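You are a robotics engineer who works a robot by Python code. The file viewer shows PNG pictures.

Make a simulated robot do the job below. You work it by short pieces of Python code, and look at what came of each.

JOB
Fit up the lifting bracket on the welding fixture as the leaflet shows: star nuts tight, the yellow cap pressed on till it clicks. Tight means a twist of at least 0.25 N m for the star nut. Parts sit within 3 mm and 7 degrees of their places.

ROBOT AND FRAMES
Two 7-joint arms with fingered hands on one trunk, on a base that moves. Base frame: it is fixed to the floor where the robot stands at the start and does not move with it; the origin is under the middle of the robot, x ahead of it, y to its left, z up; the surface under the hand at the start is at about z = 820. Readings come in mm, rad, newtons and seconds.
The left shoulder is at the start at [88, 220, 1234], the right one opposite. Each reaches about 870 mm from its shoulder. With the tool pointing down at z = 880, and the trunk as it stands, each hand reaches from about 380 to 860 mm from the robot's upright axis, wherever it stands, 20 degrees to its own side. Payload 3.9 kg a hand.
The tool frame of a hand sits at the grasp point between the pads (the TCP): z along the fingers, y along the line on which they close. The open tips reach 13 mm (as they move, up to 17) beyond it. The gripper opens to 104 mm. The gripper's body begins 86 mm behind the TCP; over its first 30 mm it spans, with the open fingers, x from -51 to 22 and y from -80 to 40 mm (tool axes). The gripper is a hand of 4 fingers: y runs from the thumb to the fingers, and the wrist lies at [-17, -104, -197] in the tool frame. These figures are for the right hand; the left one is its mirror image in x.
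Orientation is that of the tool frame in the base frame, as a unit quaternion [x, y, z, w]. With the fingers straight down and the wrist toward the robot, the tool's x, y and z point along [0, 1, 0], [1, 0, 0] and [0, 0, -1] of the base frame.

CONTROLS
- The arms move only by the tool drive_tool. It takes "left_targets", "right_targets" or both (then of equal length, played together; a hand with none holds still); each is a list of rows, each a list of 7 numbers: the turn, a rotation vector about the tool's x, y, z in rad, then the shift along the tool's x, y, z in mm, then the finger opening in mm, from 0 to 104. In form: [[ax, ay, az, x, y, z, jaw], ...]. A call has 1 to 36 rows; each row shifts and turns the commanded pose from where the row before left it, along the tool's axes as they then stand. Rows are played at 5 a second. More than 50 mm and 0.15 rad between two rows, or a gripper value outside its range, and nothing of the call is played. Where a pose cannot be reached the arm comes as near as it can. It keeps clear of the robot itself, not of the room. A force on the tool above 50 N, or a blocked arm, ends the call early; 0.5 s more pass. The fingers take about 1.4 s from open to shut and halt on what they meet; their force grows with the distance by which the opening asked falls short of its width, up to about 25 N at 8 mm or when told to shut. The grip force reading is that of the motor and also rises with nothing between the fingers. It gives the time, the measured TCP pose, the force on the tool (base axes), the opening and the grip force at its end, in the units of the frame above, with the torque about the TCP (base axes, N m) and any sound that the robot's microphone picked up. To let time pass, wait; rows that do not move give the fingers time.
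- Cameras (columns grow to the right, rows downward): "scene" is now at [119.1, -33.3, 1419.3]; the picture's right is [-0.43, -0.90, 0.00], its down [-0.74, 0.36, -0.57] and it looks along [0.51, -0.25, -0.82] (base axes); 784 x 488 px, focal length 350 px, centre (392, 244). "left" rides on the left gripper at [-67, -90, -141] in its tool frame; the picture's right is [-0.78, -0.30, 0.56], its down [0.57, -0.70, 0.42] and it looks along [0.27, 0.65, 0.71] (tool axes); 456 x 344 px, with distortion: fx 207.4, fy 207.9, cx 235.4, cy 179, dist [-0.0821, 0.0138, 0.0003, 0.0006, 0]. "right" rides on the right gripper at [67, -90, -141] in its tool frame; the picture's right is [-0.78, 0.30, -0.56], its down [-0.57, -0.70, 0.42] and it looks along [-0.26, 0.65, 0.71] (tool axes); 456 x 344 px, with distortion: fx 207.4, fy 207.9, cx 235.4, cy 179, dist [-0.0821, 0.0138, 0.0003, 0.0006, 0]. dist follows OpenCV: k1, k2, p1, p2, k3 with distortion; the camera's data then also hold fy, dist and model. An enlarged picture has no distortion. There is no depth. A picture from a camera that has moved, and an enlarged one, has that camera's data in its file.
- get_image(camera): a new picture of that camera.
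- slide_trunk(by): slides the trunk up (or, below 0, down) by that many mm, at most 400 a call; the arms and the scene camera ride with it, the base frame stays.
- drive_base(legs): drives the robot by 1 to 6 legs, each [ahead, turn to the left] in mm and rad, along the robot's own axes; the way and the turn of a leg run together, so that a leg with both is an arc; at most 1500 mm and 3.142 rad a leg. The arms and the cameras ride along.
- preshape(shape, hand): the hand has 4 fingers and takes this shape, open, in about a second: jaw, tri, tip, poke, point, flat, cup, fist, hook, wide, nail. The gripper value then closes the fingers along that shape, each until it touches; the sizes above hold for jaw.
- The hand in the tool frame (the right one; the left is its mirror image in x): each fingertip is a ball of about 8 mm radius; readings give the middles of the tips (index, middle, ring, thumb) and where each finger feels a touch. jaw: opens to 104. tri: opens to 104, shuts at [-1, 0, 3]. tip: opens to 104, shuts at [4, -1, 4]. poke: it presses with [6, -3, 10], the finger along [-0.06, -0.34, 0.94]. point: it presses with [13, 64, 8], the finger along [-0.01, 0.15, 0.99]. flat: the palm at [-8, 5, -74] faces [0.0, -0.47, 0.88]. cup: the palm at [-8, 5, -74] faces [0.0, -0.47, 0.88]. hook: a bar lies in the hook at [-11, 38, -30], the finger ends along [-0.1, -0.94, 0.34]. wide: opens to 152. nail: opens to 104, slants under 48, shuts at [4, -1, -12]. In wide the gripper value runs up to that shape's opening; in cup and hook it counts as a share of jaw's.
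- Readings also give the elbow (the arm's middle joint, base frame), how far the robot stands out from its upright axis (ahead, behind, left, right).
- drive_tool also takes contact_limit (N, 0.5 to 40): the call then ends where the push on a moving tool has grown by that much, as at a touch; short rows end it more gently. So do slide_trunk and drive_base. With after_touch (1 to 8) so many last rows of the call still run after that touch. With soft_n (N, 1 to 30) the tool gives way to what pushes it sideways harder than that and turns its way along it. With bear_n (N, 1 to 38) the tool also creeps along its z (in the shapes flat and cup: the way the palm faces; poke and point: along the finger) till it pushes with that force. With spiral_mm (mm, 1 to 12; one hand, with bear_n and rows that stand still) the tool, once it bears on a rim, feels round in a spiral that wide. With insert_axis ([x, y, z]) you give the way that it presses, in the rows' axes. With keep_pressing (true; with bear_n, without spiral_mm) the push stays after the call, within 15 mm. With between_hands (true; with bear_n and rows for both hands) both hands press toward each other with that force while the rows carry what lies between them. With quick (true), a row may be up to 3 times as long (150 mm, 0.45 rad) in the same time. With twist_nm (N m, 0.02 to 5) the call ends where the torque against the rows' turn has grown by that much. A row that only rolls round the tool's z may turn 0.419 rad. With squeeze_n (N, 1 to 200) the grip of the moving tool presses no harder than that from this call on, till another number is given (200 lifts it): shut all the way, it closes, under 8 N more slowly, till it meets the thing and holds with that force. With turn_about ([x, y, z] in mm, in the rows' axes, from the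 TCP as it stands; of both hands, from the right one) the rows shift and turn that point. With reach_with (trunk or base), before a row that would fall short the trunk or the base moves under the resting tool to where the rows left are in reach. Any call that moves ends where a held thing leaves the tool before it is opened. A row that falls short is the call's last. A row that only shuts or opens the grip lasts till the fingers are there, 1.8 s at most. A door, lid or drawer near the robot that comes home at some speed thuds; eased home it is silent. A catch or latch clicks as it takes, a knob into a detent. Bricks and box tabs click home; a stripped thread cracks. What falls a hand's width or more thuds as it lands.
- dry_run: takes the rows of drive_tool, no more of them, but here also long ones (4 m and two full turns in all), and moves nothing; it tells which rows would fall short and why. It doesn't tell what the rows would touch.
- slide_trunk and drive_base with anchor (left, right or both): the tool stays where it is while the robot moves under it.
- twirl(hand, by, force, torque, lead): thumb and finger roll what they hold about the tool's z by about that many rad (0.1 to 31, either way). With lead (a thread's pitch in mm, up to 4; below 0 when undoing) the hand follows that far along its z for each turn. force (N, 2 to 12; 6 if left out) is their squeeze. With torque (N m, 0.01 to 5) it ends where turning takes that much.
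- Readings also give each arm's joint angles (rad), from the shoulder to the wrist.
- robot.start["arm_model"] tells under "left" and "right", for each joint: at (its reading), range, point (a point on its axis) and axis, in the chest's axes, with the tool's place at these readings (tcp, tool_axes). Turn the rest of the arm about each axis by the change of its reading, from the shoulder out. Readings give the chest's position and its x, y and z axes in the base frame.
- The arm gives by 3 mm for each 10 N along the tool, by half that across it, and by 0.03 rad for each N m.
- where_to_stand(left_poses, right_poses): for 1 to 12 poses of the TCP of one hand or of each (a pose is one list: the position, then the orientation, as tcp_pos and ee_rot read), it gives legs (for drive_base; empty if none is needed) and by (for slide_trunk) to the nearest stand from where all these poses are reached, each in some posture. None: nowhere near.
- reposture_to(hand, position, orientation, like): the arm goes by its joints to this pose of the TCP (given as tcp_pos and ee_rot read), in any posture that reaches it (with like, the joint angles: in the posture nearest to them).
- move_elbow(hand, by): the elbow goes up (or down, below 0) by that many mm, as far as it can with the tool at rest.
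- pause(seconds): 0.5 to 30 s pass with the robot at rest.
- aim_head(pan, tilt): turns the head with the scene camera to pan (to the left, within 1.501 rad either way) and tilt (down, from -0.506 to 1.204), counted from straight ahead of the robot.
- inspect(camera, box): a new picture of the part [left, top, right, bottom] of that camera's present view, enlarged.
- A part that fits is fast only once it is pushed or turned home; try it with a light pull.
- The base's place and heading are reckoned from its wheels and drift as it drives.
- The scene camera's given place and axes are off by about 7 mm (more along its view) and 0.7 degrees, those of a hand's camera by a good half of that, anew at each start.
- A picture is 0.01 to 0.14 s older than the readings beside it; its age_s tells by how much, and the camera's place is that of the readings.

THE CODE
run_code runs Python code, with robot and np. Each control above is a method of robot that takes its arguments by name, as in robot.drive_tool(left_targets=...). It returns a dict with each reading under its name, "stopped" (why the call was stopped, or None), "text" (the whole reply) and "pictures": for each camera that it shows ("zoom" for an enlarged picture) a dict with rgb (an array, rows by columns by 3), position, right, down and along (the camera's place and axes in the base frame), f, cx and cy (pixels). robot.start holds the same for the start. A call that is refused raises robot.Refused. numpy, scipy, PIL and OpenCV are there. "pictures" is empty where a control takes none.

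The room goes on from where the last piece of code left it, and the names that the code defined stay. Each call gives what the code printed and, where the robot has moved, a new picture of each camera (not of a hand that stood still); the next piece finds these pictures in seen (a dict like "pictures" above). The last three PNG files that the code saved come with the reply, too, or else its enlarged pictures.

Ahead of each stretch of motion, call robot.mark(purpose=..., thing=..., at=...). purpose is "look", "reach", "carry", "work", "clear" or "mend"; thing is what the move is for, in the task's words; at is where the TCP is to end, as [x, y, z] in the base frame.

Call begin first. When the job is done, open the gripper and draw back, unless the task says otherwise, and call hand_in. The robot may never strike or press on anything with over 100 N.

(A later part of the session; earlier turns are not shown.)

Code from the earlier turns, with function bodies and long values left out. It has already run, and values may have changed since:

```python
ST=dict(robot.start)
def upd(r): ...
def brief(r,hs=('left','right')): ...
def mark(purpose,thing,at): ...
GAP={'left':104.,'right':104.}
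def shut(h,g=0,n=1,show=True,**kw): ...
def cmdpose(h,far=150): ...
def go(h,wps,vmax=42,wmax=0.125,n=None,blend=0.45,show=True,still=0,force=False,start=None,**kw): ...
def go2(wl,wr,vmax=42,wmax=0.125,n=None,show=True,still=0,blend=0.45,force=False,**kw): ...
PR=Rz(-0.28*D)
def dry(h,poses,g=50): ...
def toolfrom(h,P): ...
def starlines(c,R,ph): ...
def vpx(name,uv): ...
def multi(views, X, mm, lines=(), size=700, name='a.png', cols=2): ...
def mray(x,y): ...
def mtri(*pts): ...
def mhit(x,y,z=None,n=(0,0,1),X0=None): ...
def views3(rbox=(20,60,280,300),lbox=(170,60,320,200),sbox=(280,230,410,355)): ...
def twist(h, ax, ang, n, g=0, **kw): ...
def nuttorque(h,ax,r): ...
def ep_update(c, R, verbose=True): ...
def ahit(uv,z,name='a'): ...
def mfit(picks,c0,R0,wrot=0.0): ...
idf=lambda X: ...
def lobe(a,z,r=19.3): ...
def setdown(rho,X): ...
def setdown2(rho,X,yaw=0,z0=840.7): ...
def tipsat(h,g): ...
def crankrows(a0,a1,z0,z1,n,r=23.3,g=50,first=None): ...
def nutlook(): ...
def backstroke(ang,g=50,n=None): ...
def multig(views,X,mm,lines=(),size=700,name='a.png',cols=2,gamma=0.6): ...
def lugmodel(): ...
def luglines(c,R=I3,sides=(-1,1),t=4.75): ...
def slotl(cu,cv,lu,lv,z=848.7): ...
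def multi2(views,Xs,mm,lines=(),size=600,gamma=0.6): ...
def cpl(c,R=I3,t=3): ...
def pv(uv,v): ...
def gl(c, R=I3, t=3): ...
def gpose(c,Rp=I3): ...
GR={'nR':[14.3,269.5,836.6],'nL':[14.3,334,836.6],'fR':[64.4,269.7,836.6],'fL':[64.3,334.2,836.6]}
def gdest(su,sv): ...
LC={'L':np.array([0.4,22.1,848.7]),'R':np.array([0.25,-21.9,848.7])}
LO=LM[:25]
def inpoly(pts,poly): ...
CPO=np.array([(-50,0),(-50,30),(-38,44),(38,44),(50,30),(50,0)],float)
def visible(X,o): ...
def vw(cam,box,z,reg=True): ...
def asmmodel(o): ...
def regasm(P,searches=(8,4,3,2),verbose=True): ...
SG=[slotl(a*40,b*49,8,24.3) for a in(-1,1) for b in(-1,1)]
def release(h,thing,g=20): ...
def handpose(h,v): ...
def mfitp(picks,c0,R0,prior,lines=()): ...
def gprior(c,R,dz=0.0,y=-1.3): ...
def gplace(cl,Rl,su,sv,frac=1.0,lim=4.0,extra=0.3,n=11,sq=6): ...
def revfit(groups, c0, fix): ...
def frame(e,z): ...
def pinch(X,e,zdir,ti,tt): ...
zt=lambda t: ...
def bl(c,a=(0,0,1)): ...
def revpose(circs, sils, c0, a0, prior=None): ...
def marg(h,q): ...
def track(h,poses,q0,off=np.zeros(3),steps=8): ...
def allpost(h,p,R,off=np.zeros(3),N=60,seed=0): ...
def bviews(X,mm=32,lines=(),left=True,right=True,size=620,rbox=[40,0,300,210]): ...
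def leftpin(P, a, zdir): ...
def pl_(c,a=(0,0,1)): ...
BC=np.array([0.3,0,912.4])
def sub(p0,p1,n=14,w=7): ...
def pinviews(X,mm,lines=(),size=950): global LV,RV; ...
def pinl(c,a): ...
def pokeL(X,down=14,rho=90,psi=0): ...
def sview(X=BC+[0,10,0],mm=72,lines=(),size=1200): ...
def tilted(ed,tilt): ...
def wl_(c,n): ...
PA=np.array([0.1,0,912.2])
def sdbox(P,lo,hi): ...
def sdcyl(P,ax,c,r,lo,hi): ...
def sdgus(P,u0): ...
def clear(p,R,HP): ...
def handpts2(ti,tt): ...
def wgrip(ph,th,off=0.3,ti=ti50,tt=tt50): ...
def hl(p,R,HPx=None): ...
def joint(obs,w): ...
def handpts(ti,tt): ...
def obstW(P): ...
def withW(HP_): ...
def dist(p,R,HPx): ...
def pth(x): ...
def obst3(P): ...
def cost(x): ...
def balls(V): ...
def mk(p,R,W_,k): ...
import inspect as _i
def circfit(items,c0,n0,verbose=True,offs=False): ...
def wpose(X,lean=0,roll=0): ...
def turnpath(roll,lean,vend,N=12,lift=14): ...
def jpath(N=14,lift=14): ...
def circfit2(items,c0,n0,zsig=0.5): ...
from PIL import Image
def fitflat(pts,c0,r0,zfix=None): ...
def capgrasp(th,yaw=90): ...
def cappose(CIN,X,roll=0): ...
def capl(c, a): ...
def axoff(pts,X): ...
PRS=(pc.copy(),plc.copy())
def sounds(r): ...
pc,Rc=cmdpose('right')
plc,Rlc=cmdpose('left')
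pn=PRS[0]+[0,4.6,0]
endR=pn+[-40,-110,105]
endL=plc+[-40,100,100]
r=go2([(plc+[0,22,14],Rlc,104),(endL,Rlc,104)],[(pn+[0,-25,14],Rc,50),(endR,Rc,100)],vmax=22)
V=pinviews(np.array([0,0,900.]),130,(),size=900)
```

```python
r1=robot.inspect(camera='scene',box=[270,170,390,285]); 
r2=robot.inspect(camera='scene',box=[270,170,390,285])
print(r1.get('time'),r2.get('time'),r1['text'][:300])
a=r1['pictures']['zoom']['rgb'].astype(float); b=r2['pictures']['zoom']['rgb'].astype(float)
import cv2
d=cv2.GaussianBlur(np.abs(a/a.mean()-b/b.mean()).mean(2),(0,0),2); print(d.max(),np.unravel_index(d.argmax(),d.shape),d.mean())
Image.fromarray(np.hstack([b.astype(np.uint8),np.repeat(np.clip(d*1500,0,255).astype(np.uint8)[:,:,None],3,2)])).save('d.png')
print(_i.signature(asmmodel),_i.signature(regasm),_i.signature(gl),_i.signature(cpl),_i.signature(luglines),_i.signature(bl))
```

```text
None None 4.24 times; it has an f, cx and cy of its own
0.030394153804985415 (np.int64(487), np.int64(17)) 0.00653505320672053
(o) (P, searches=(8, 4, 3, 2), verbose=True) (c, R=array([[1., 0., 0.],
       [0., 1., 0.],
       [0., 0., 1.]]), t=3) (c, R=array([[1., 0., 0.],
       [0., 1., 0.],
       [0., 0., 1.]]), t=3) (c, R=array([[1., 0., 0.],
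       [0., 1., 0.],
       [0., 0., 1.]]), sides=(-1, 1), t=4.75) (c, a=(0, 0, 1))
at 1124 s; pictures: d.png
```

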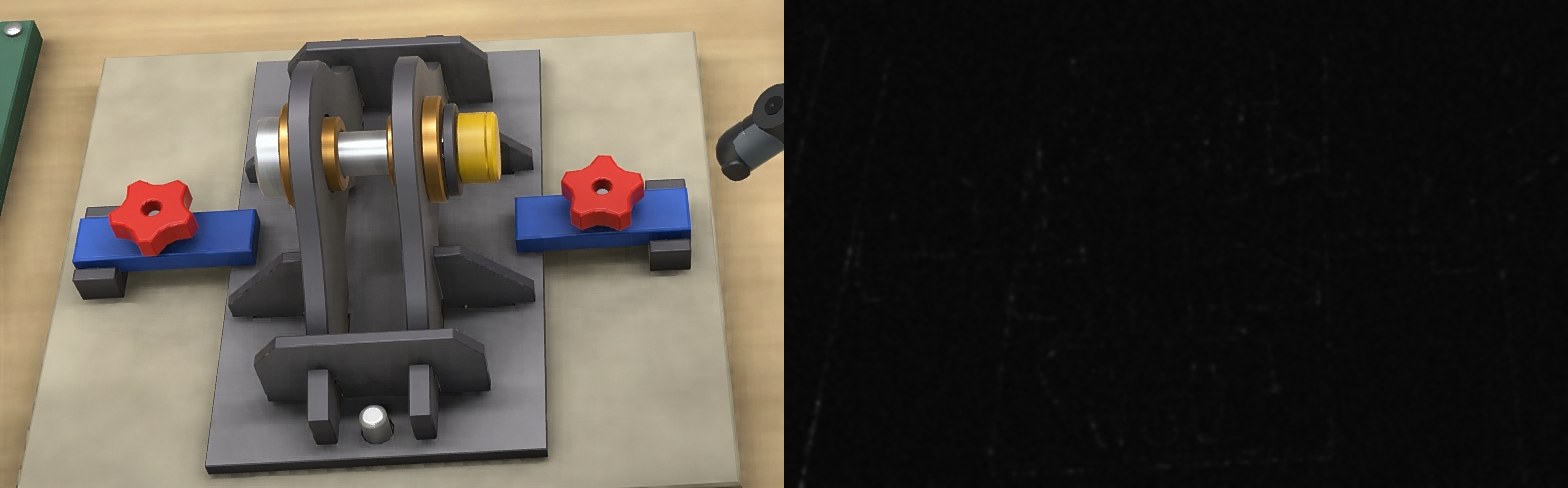

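```python
print(LC, PR, BC, PA)
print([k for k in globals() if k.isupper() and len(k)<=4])
lines=luglines(LC['R'],PR,(-1,1),t=5)+luglines(LC['L'],PR,(-1,1),t=5)
V=pinviews(np.array([0,0,900.]),100,lines,size=900)
multig([V[0]],np.array([0,0,912.]),85,(),size=1500,gamma=0.6,cols=1,name='b.png')
```

```text
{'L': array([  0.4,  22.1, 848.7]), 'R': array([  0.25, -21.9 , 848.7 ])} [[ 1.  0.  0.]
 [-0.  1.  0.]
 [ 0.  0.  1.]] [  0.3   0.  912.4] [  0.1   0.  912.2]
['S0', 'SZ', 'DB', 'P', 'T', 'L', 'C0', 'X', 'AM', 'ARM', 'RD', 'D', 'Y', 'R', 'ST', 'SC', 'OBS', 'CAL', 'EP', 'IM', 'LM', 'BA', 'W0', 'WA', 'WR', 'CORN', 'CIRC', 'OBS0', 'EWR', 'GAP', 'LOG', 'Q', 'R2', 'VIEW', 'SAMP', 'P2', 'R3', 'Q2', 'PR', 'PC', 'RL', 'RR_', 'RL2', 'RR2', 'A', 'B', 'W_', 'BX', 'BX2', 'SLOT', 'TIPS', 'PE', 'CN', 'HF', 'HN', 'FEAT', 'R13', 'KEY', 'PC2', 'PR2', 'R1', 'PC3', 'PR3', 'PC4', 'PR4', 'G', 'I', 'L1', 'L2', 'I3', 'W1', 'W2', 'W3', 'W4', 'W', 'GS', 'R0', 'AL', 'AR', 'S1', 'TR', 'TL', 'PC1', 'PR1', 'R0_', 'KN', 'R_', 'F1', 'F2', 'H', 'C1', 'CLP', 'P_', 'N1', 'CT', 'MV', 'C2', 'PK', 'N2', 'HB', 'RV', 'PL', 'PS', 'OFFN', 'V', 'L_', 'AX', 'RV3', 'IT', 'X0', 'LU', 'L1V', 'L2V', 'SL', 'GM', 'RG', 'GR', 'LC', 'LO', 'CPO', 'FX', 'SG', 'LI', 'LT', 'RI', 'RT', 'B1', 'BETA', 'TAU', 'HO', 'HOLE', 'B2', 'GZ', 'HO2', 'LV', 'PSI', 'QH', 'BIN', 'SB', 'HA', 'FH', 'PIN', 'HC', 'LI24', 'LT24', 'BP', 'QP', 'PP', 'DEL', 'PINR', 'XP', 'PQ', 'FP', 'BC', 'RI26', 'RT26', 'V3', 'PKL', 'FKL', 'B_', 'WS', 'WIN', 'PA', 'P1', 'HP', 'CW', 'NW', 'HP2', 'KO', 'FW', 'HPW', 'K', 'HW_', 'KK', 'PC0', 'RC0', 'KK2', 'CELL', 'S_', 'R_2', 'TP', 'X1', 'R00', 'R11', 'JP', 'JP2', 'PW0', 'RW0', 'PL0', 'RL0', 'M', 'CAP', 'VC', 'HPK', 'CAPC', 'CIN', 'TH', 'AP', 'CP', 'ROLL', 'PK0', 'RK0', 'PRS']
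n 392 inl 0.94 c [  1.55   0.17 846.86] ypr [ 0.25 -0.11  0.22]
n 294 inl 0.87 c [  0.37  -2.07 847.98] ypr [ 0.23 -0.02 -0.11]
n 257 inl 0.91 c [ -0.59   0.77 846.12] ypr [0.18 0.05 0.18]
at 1167 s; pictures: a.png, b.png
```

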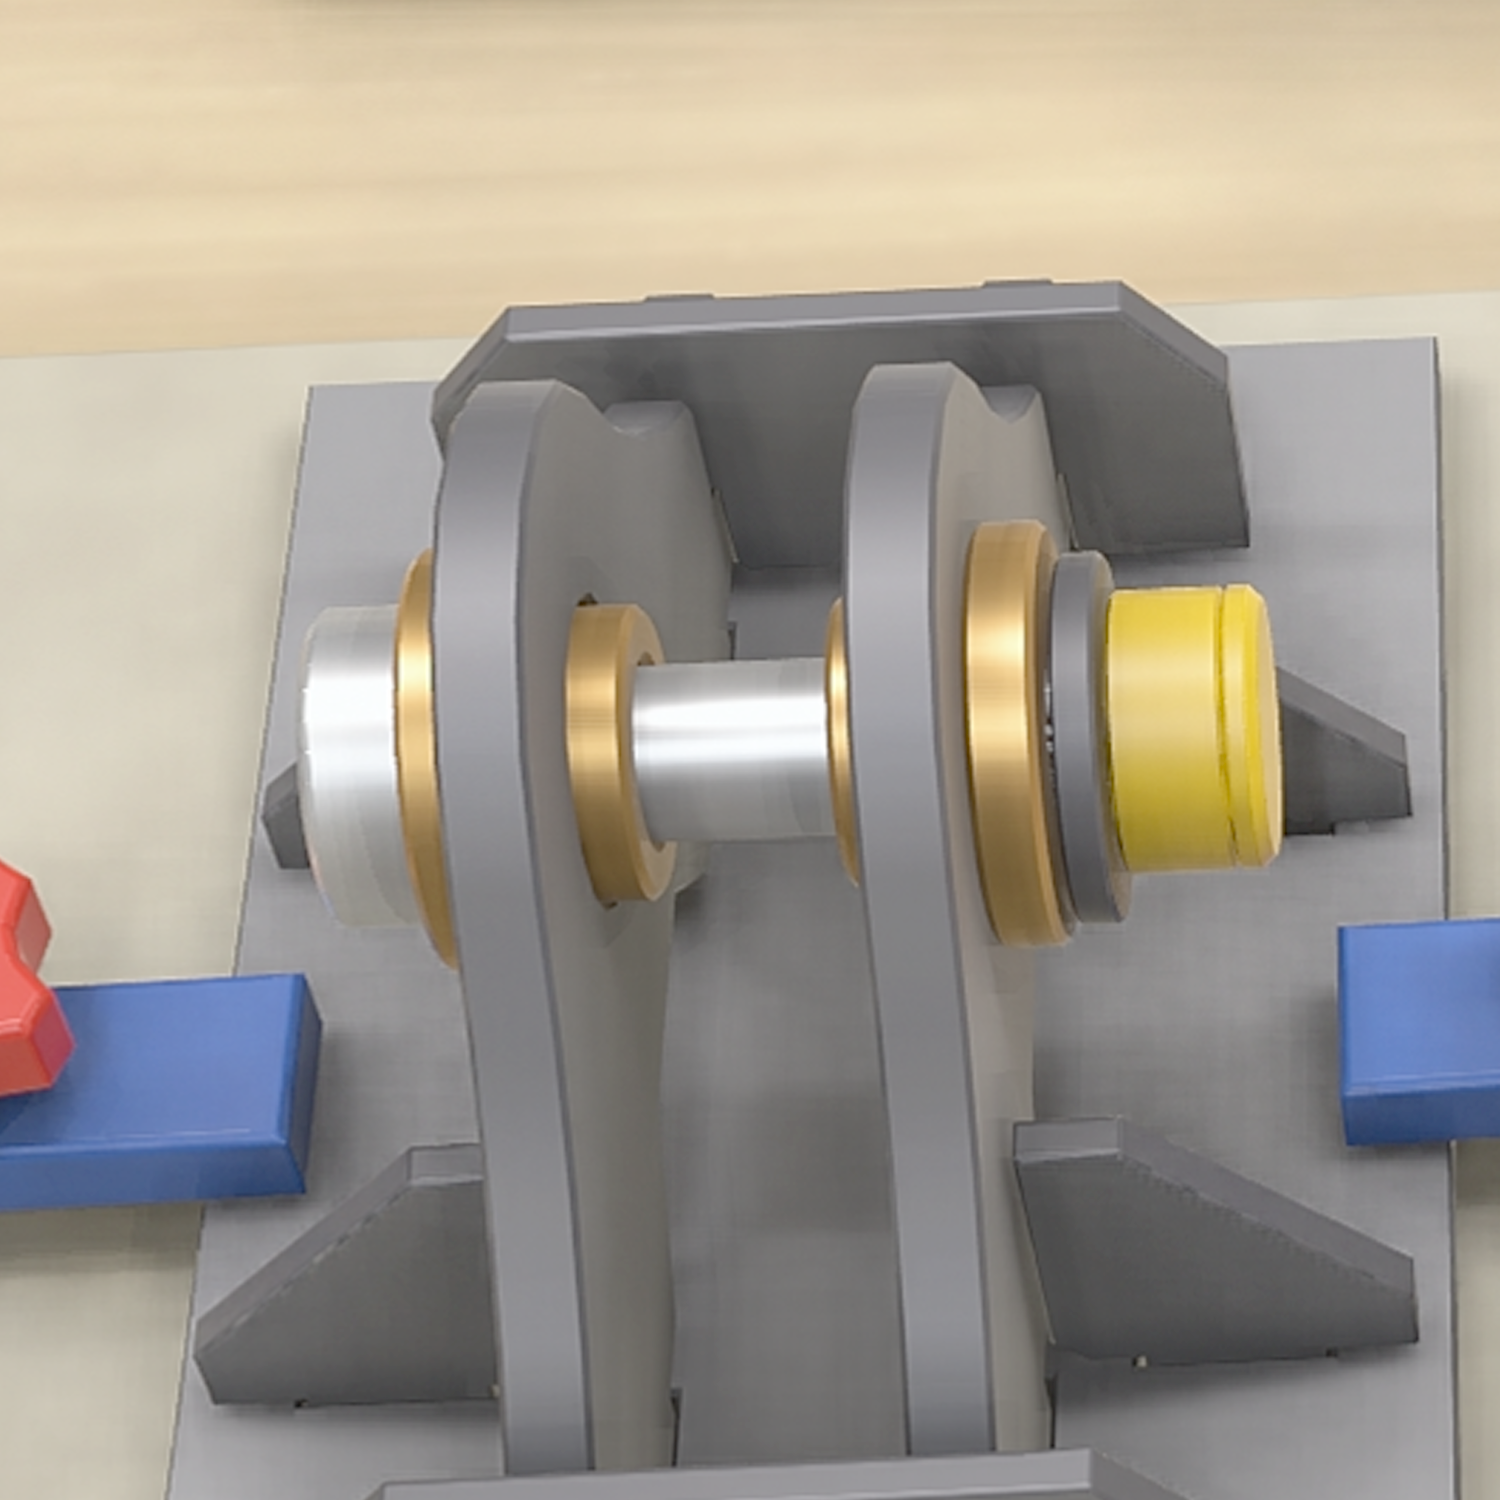

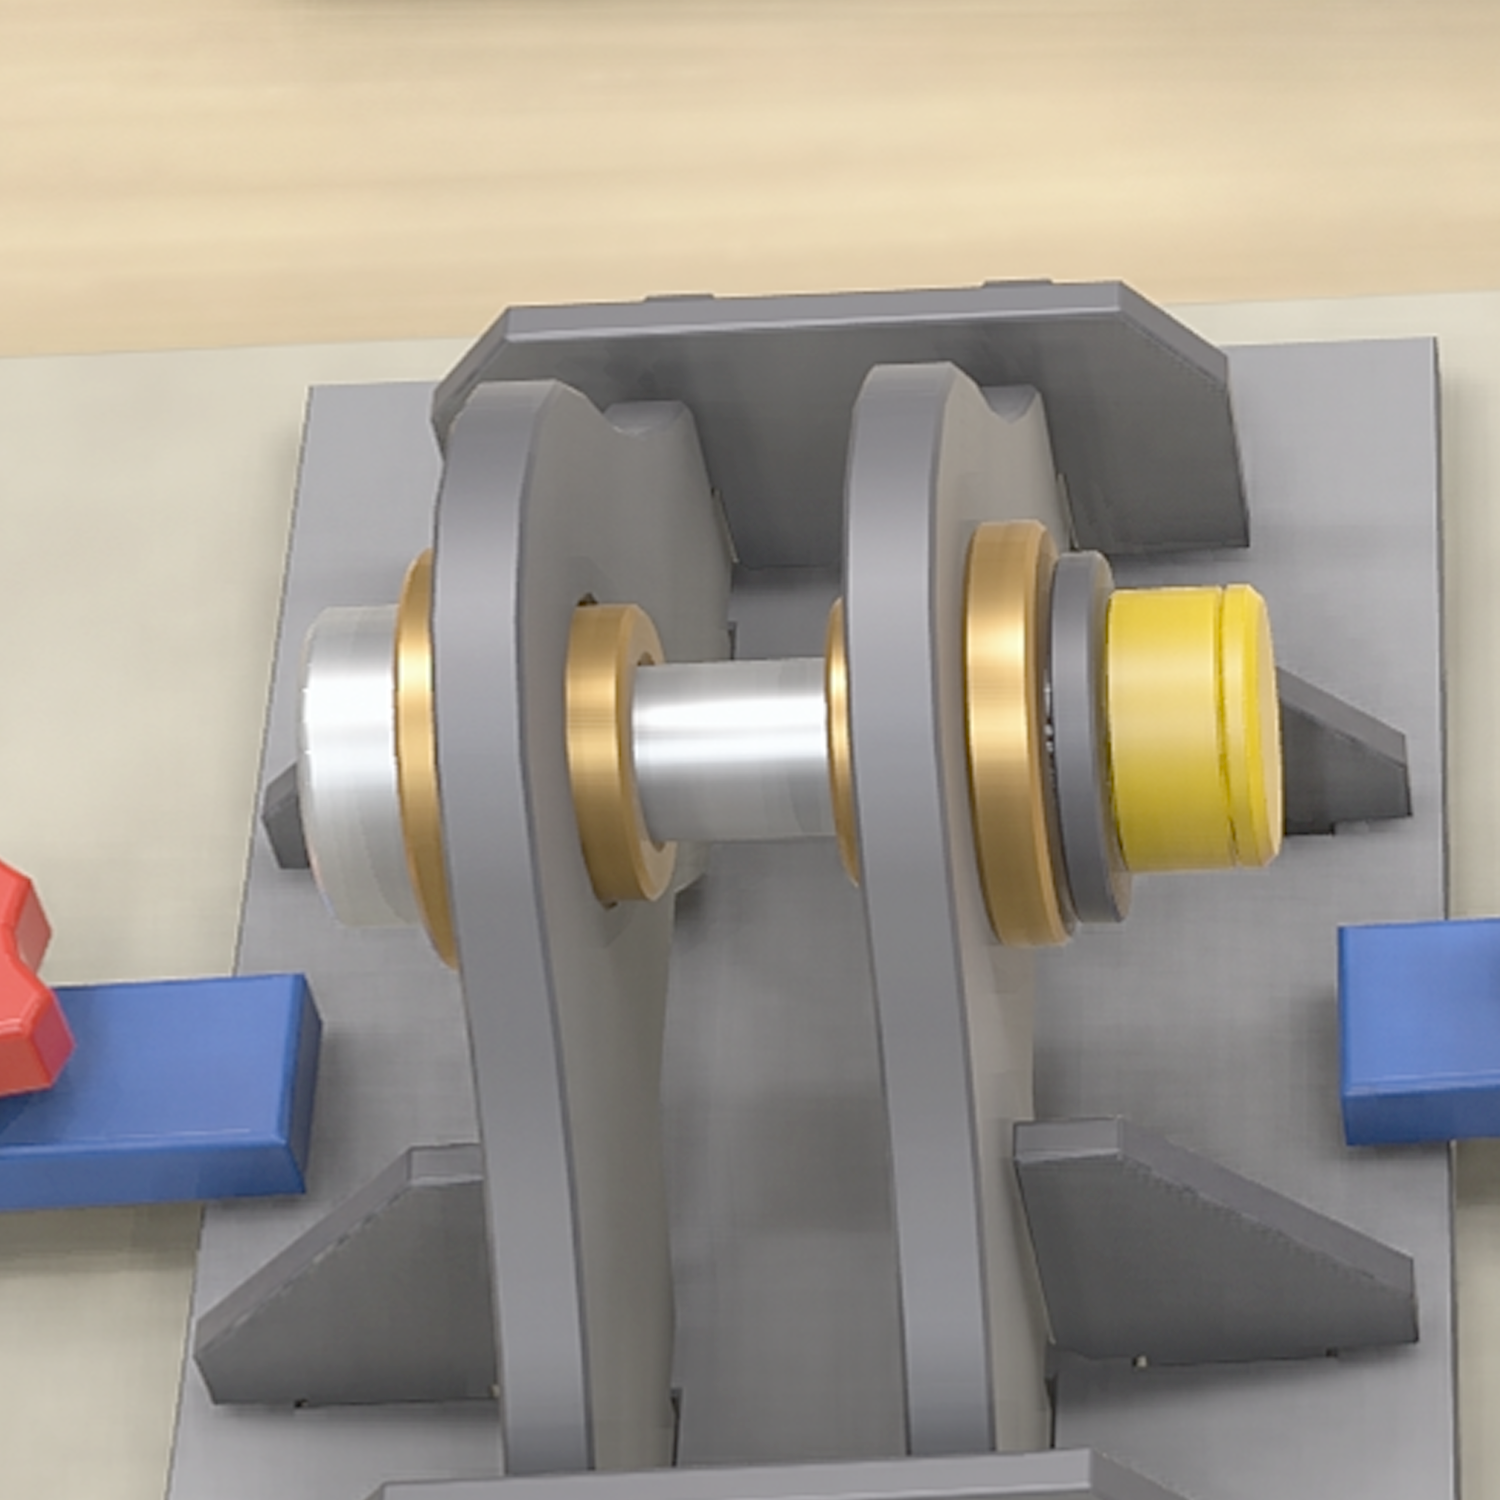

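```python
g1=robot.get_image(camera='scene'); g2=robot.get_image(camera='scene')
print(g1['text'][:1500])
a=g1['pictures']['scene']['rgb'].astype(float); b=g2['pictures']['scene']['rgb'].astype(float); c0=seen['scene']['rgb'].astype(float)
def df(a,b): return cv2.GaussianBlur(np.abs(a/a.mean()-b/b.mean()).mean(2),(0,0),1.2)
d1=df(a,b); d2=df(c0,b); print(d1.max(),np.unravel_index(d1.argmax(),d1.shape),d2.max(),np.unravel_index(d2.argmax(),d2.shape))
Image.fromarray(np.hstack([np.clip(d1*1500,0,255).astype(np.uint8),np.clip(d2*1500,0,255).astype(np.uint8)])).save('d.png')
print(GR if 'GR' in globals() else '', CPO, SG if not hasattr(SG,'shape') else SG.shape)
```

```text
taken
0.11560167012602755 (np.int64(329), np.int64(557)) 0.14499905958395898 (np.int64(359), np.int64(525))
{'nR': [14.3, 269.5, 836.6], 'nL': [14.3, 334, 836.6], 'fR': [64.4, 269.7, 836.6], 'fL': [64.3, 334.2, 836.6]} [[-50.   0.]
 [-50.  30.]
 [-38.  44.]
 [ 38.  44.]
 [ 50.  30.]
 [ 50.   0.]] [array([[-43.9 , -60.83, 848.7 ],
       [-35.9 , -60.87, 848.7 ],
       [-35.78, -36.57, 848.7 ],
       [-43.78, -36.53, 848.7 ],
       [-43.9 , -60.83, 848.7 ]]), array([[-43.42,  37.16, 848.7 ],
       [-35.42,  37.13, 848.7 ],
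       [-35.3 ,  61.43, 848.7 ],
       [-43.3 ,  61.46, 848.7 ],
       [-43.42,  37.16, 848.7 ]]), array([[ 36.1 , -61.23, 848.7 ],
       [ 44.1 , -61.26, 848.7 ],
       [ 44.22, -36.96, 848.7 ],
       [ 36.22, -36.93, 848.7 ],
       [ 36.1 , -61.23, 848.7 ]]), array([[ 36.58,  36.77, 848.7 ],
       [ 44.58,  36.73, 848.7 ],
       [ 44.7 ,  61.03, 848.7 ],
       [ 36.7 ,  61.07, 848.7 ],
       [ 36.58,  36.77, 848.7 ]])]
at 1169 s; pictures: d.png
```

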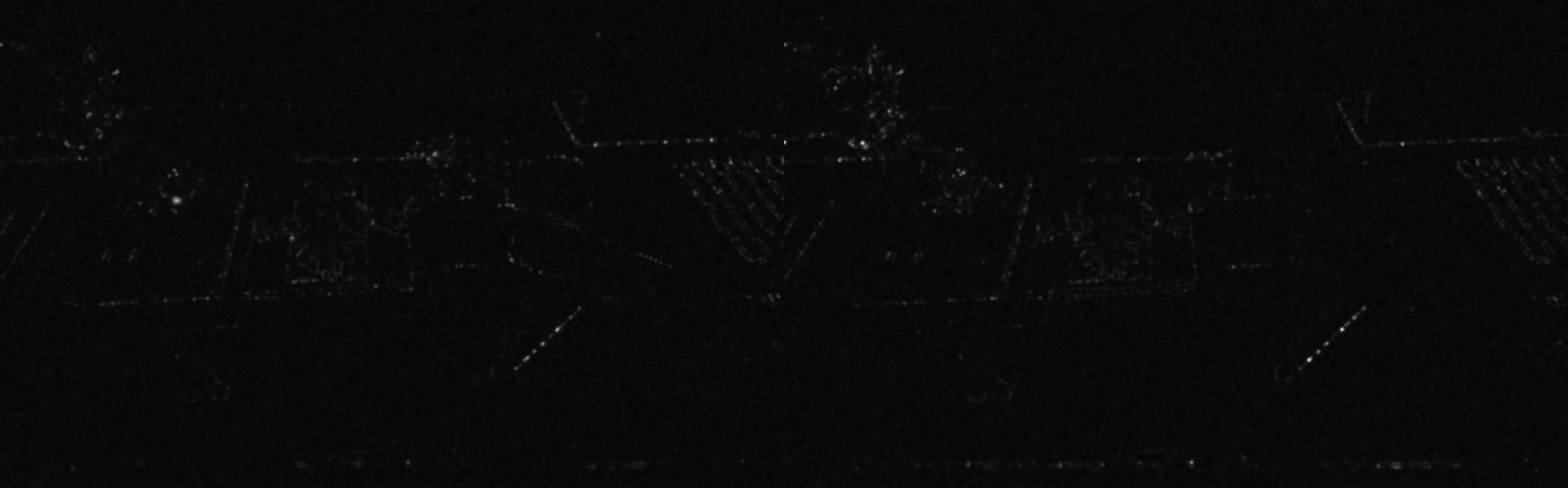

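```python
mark('clear','lifting bracket',cmdpose('left')[0])
r=robot.preshape(shape='jaw',hand='left'); upd(r); brief(r); sounds(r); GAP['left']=104
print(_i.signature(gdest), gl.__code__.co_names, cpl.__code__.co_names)
lines=luglines(LC['R'],PR,(-1,1),t=5)+luglines(LC['L'],PR,(-1,1),t=5)
for u_ in (-84,84): pass
print([np.round(x,1) for x in gl(np.zeros(3))][:2],[np.round(x,1) for x in cpl(np.zeros(3))][:1])
multig(V,np.array([0,0,890.]),115,lines,size=900,gamma=0.6)
```

```text
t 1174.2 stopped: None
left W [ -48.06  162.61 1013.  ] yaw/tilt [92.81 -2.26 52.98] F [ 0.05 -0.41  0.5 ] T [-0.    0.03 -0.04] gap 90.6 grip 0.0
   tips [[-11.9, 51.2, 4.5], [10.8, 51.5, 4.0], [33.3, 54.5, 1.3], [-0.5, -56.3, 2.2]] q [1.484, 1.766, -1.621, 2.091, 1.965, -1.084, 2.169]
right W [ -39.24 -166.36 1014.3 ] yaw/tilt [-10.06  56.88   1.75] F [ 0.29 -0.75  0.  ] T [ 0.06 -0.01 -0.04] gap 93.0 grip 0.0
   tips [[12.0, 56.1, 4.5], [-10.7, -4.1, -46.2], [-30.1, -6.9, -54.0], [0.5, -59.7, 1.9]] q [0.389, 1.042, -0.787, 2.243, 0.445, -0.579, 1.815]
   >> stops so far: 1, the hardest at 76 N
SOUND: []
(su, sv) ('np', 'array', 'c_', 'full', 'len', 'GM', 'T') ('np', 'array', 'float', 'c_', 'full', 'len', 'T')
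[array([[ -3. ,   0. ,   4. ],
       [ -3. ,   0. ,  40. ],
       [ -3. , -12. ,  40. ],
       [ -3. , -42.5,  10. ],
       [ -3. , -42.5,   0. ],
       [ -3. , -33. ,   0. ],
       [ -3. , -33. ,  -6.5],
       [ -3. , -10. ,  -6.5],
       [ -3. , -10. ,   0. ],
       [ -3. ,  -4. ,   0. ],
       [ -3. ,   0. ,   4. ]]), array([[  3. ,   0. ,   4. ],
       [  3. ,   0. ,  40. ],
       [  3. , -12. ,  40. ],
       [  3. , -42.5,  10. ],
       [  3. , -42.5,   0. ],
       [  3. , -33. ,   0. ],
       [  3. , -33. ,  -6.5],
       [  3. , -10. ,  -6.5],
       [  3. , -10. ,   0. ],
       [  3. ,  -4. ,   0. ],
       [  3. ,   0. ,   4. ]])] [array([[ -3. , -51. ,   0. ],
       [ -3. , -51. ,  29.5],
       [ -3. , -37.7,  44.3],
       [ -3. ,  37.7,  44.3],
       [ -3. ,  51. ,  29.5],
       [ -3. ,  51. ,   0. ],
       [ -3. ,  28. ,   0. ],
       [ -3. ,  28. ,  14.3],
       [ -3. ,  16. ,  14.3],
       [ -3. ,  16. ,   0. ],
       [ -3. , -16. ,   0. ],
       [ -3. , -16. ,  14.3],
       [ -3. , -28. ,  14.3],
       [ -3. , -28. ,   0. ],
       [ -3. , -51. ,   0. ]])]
at 1175 s; pictures: scene, left, a.png
```

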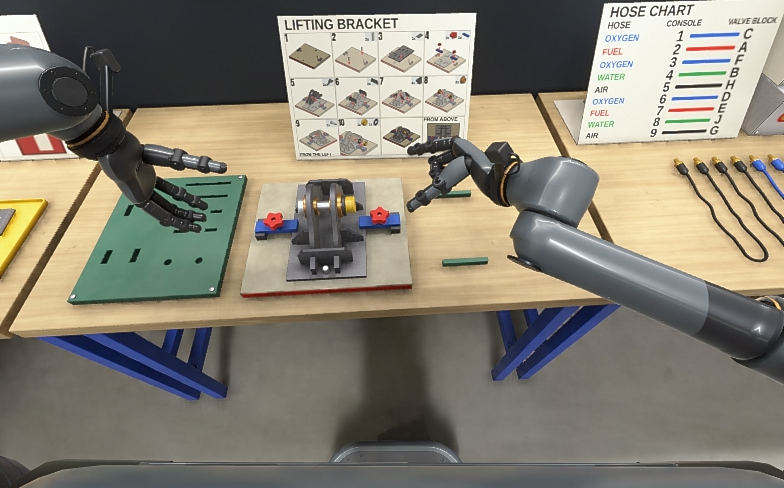

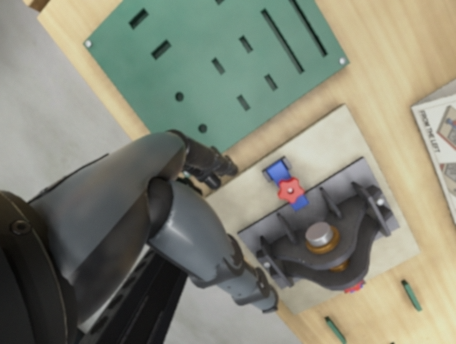

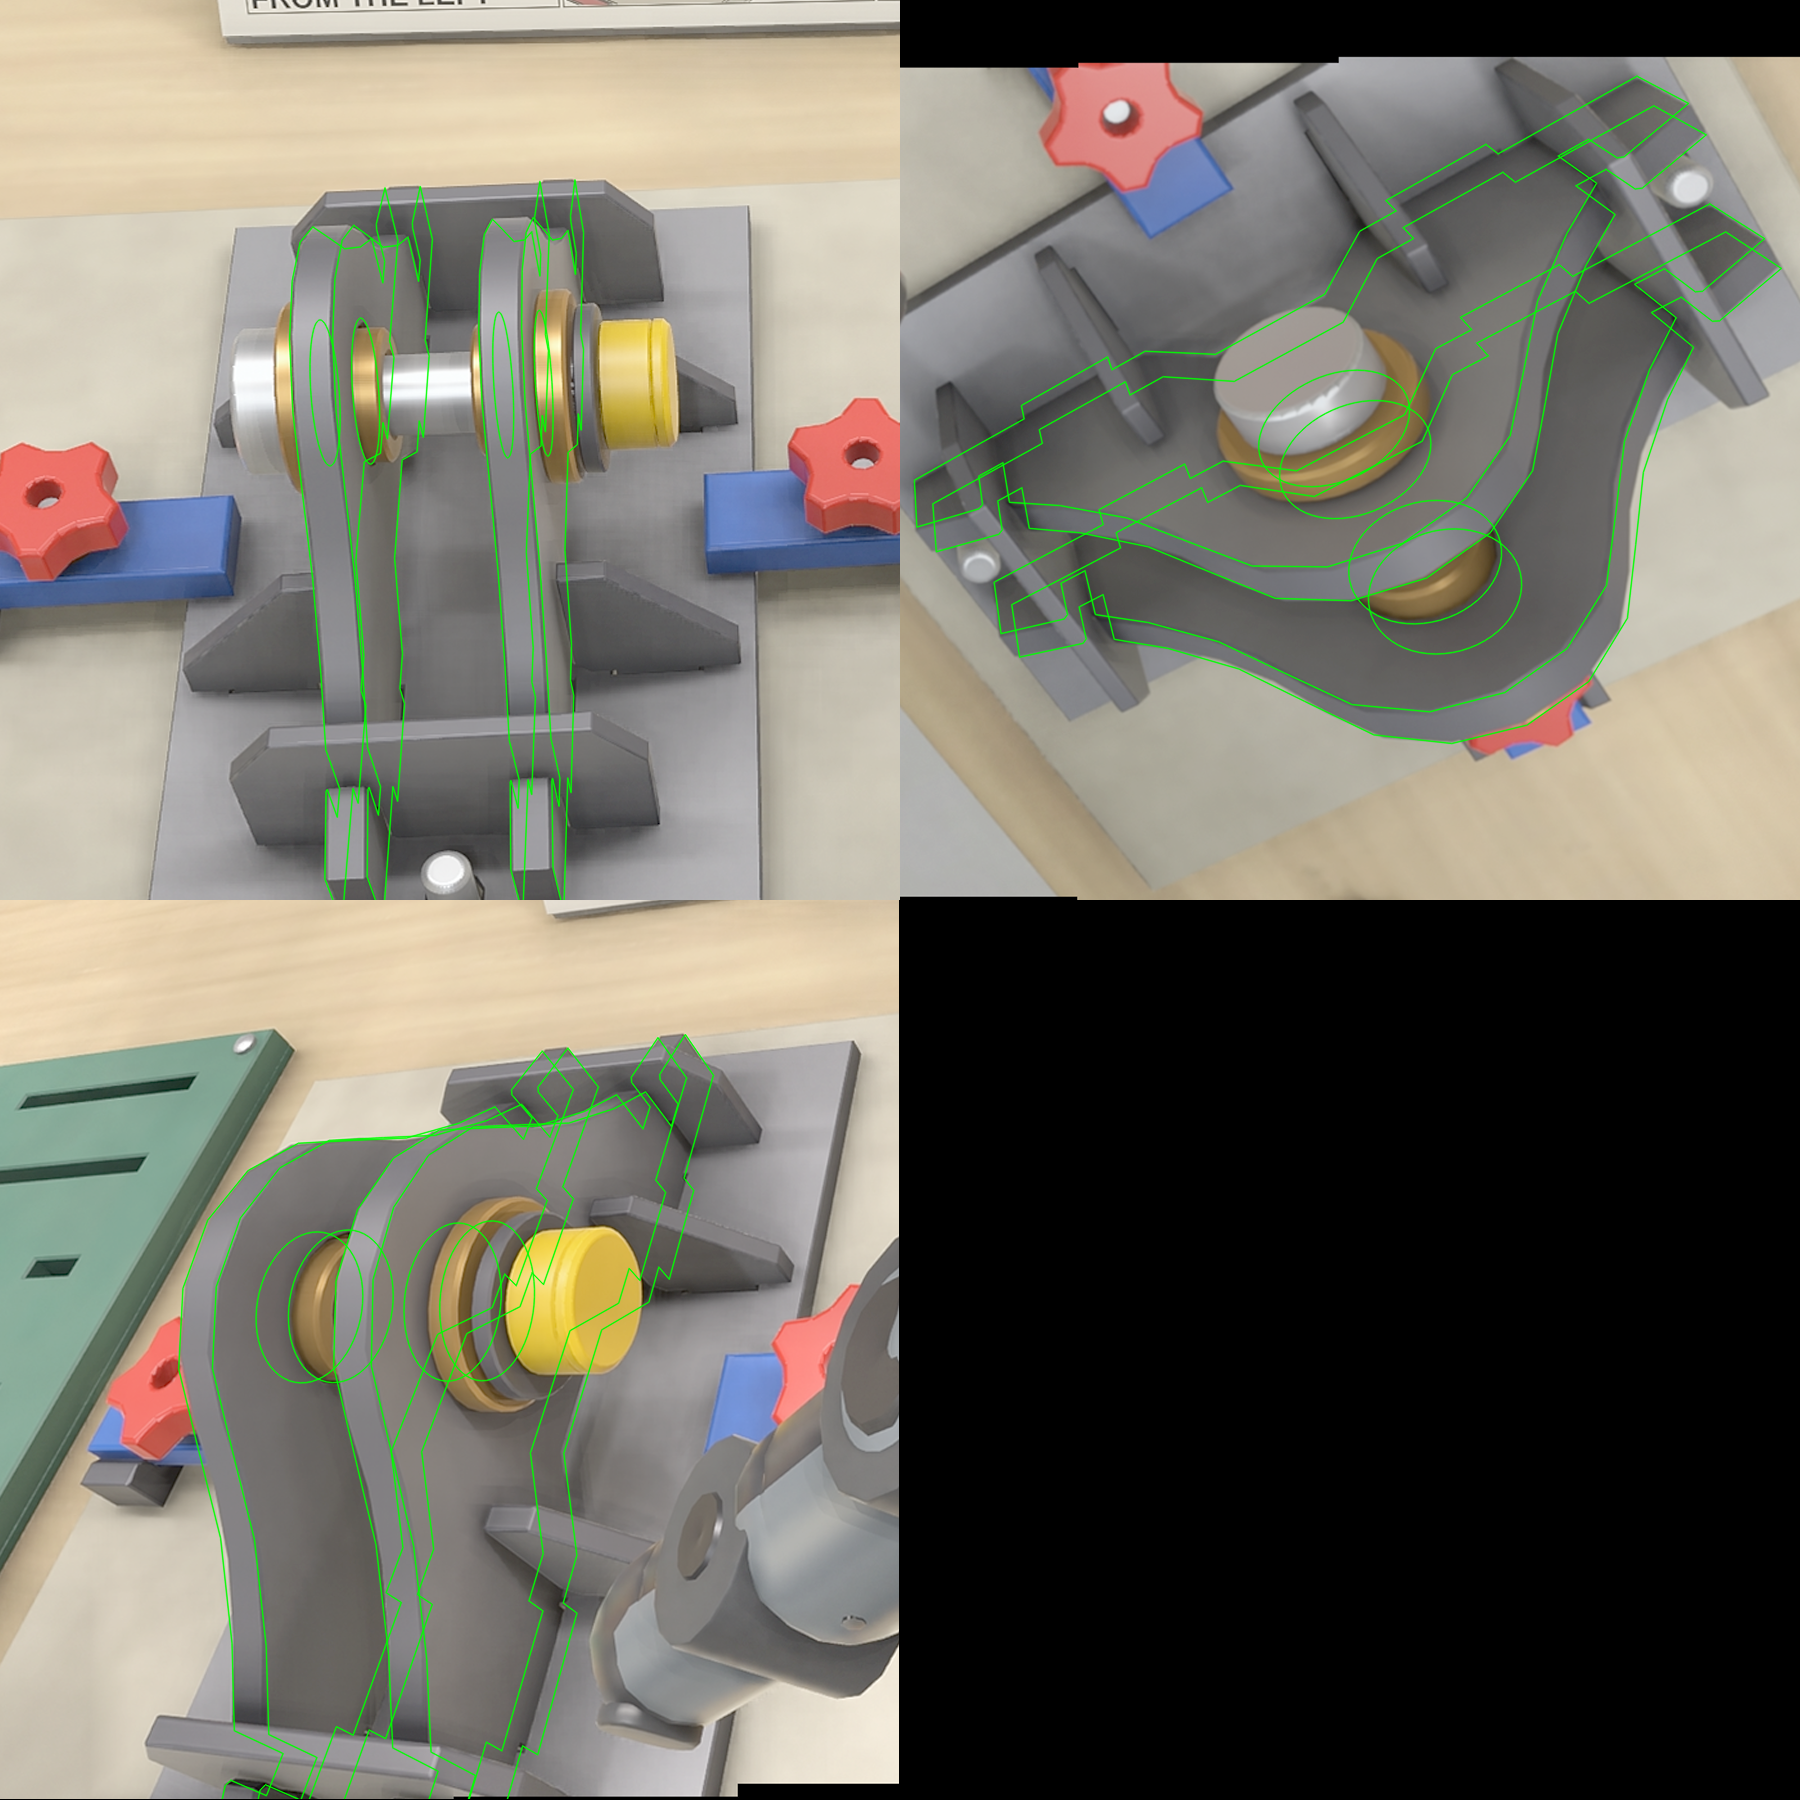

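```python
print(np.round(LO,1).tolist()); print(gdest(1,-1))
lines=[]
for su in (-1,1):
    for sv in (-1,1):
        g_=gdest(su,sv); lines+=gl(g_[0],g_[1])
L0=luglines(np.zeros(3),np.eye(3),(1,),t=5)[0]; print(np.round(L0[:,[0,2]],1).tolist())
GL_=lines
```

```text
[[-114.0, 0.0], [-114.0, 21.5], [-93.5, 28.0], [-92.3, 27.0], [-92.3, 14.3], [-84.1, 14.3], [-84.1, 32.0], [-70.0, 43.5], [-53.6, 60.0], [-41.3, 77.0], [-29.8, 92.7], [-15.5, 102.3], [0.0, 105.5], [15.5, 102.3], [29.8, 92.7], [41.3, 77.0], [53.6, 60.0], [70.0, 43.5], [84.1, 32.0], [84.1, 14.3], [92.3, 14.3], [92.3, 27.0], [93.5, 28.0], [114.0, 21.5], [114.0, 0.0]]
(array([ 40.27, -27.6 , 848.7 ]), array([[ 1.,  0.,  0.],
       [-0.,  1.,  0.],
       [ 0.,  0.,  1.]]))
[[-114.0, 0.0], [-114.0, 21.5], [-93.5, 28.0], [-92.3, 27.0], [-92.3, 14.3], [-84.1, 14.3], [-84.1, 32.0], [-70.0, 43.5], [-53.6, 60.0], [-41.3, 77.0], [-29.8, 92.7], [-15.5, 102.3], [0.0, 105.5], [15.5, 102.3], [29.8, 92.7], [41.3, 77.0], [53.6, 60.0], [70.0, 43.5], [84.1, 32.0], [84.1, 14.3], [92.3, 14.3], [92.3, 27.0], [93.5, 28.0], [114.0, 21.5], [114.0, 0.0], [75.0, 0.0], [75.0, -7.0], [45.0, -7.0], [45.0, 0.0], [34.0, 0.0], [16.4, 18.0], [-16.4, 18.0], [-34.0, 0.0], [-45.0, 0.0], [-45.0, -7.0], [-75.0, -7.0], [-75.0, 0.0], [-114.0, 0.0]]
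at 1175 s; pictures: none, as the robot has not moved
```

```python
lines=GL_+cpl(np.array([0.3+88.2,0.1,848.7]),PR)+cpl(np.array([0.3-88.2,0.1,848.7]),PR)
V=pinviews(np.array([0,0,875.]),118,lines,size=950)
multig(V,np.array([0,0,875.]),118,lines,size=950,gamma=0.6)
```

```text
n 393 inl 0.94 c [  1.55   0.17 846.85] ypr [ 0.25 -0.11  0.21]
n 309 inl 0.89 c [  0.33  -2.06 847.92] ypr [ 0.24 -0.01 -0.1 ]
n 258 inl 0.91 c [ -0.61   0.77 846.12] ypr [0.18 0.06 0.18]
at 1218 s; pictures: a.png
```

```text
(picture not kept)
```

Request:
hand_in()

```text
Handed in.
```

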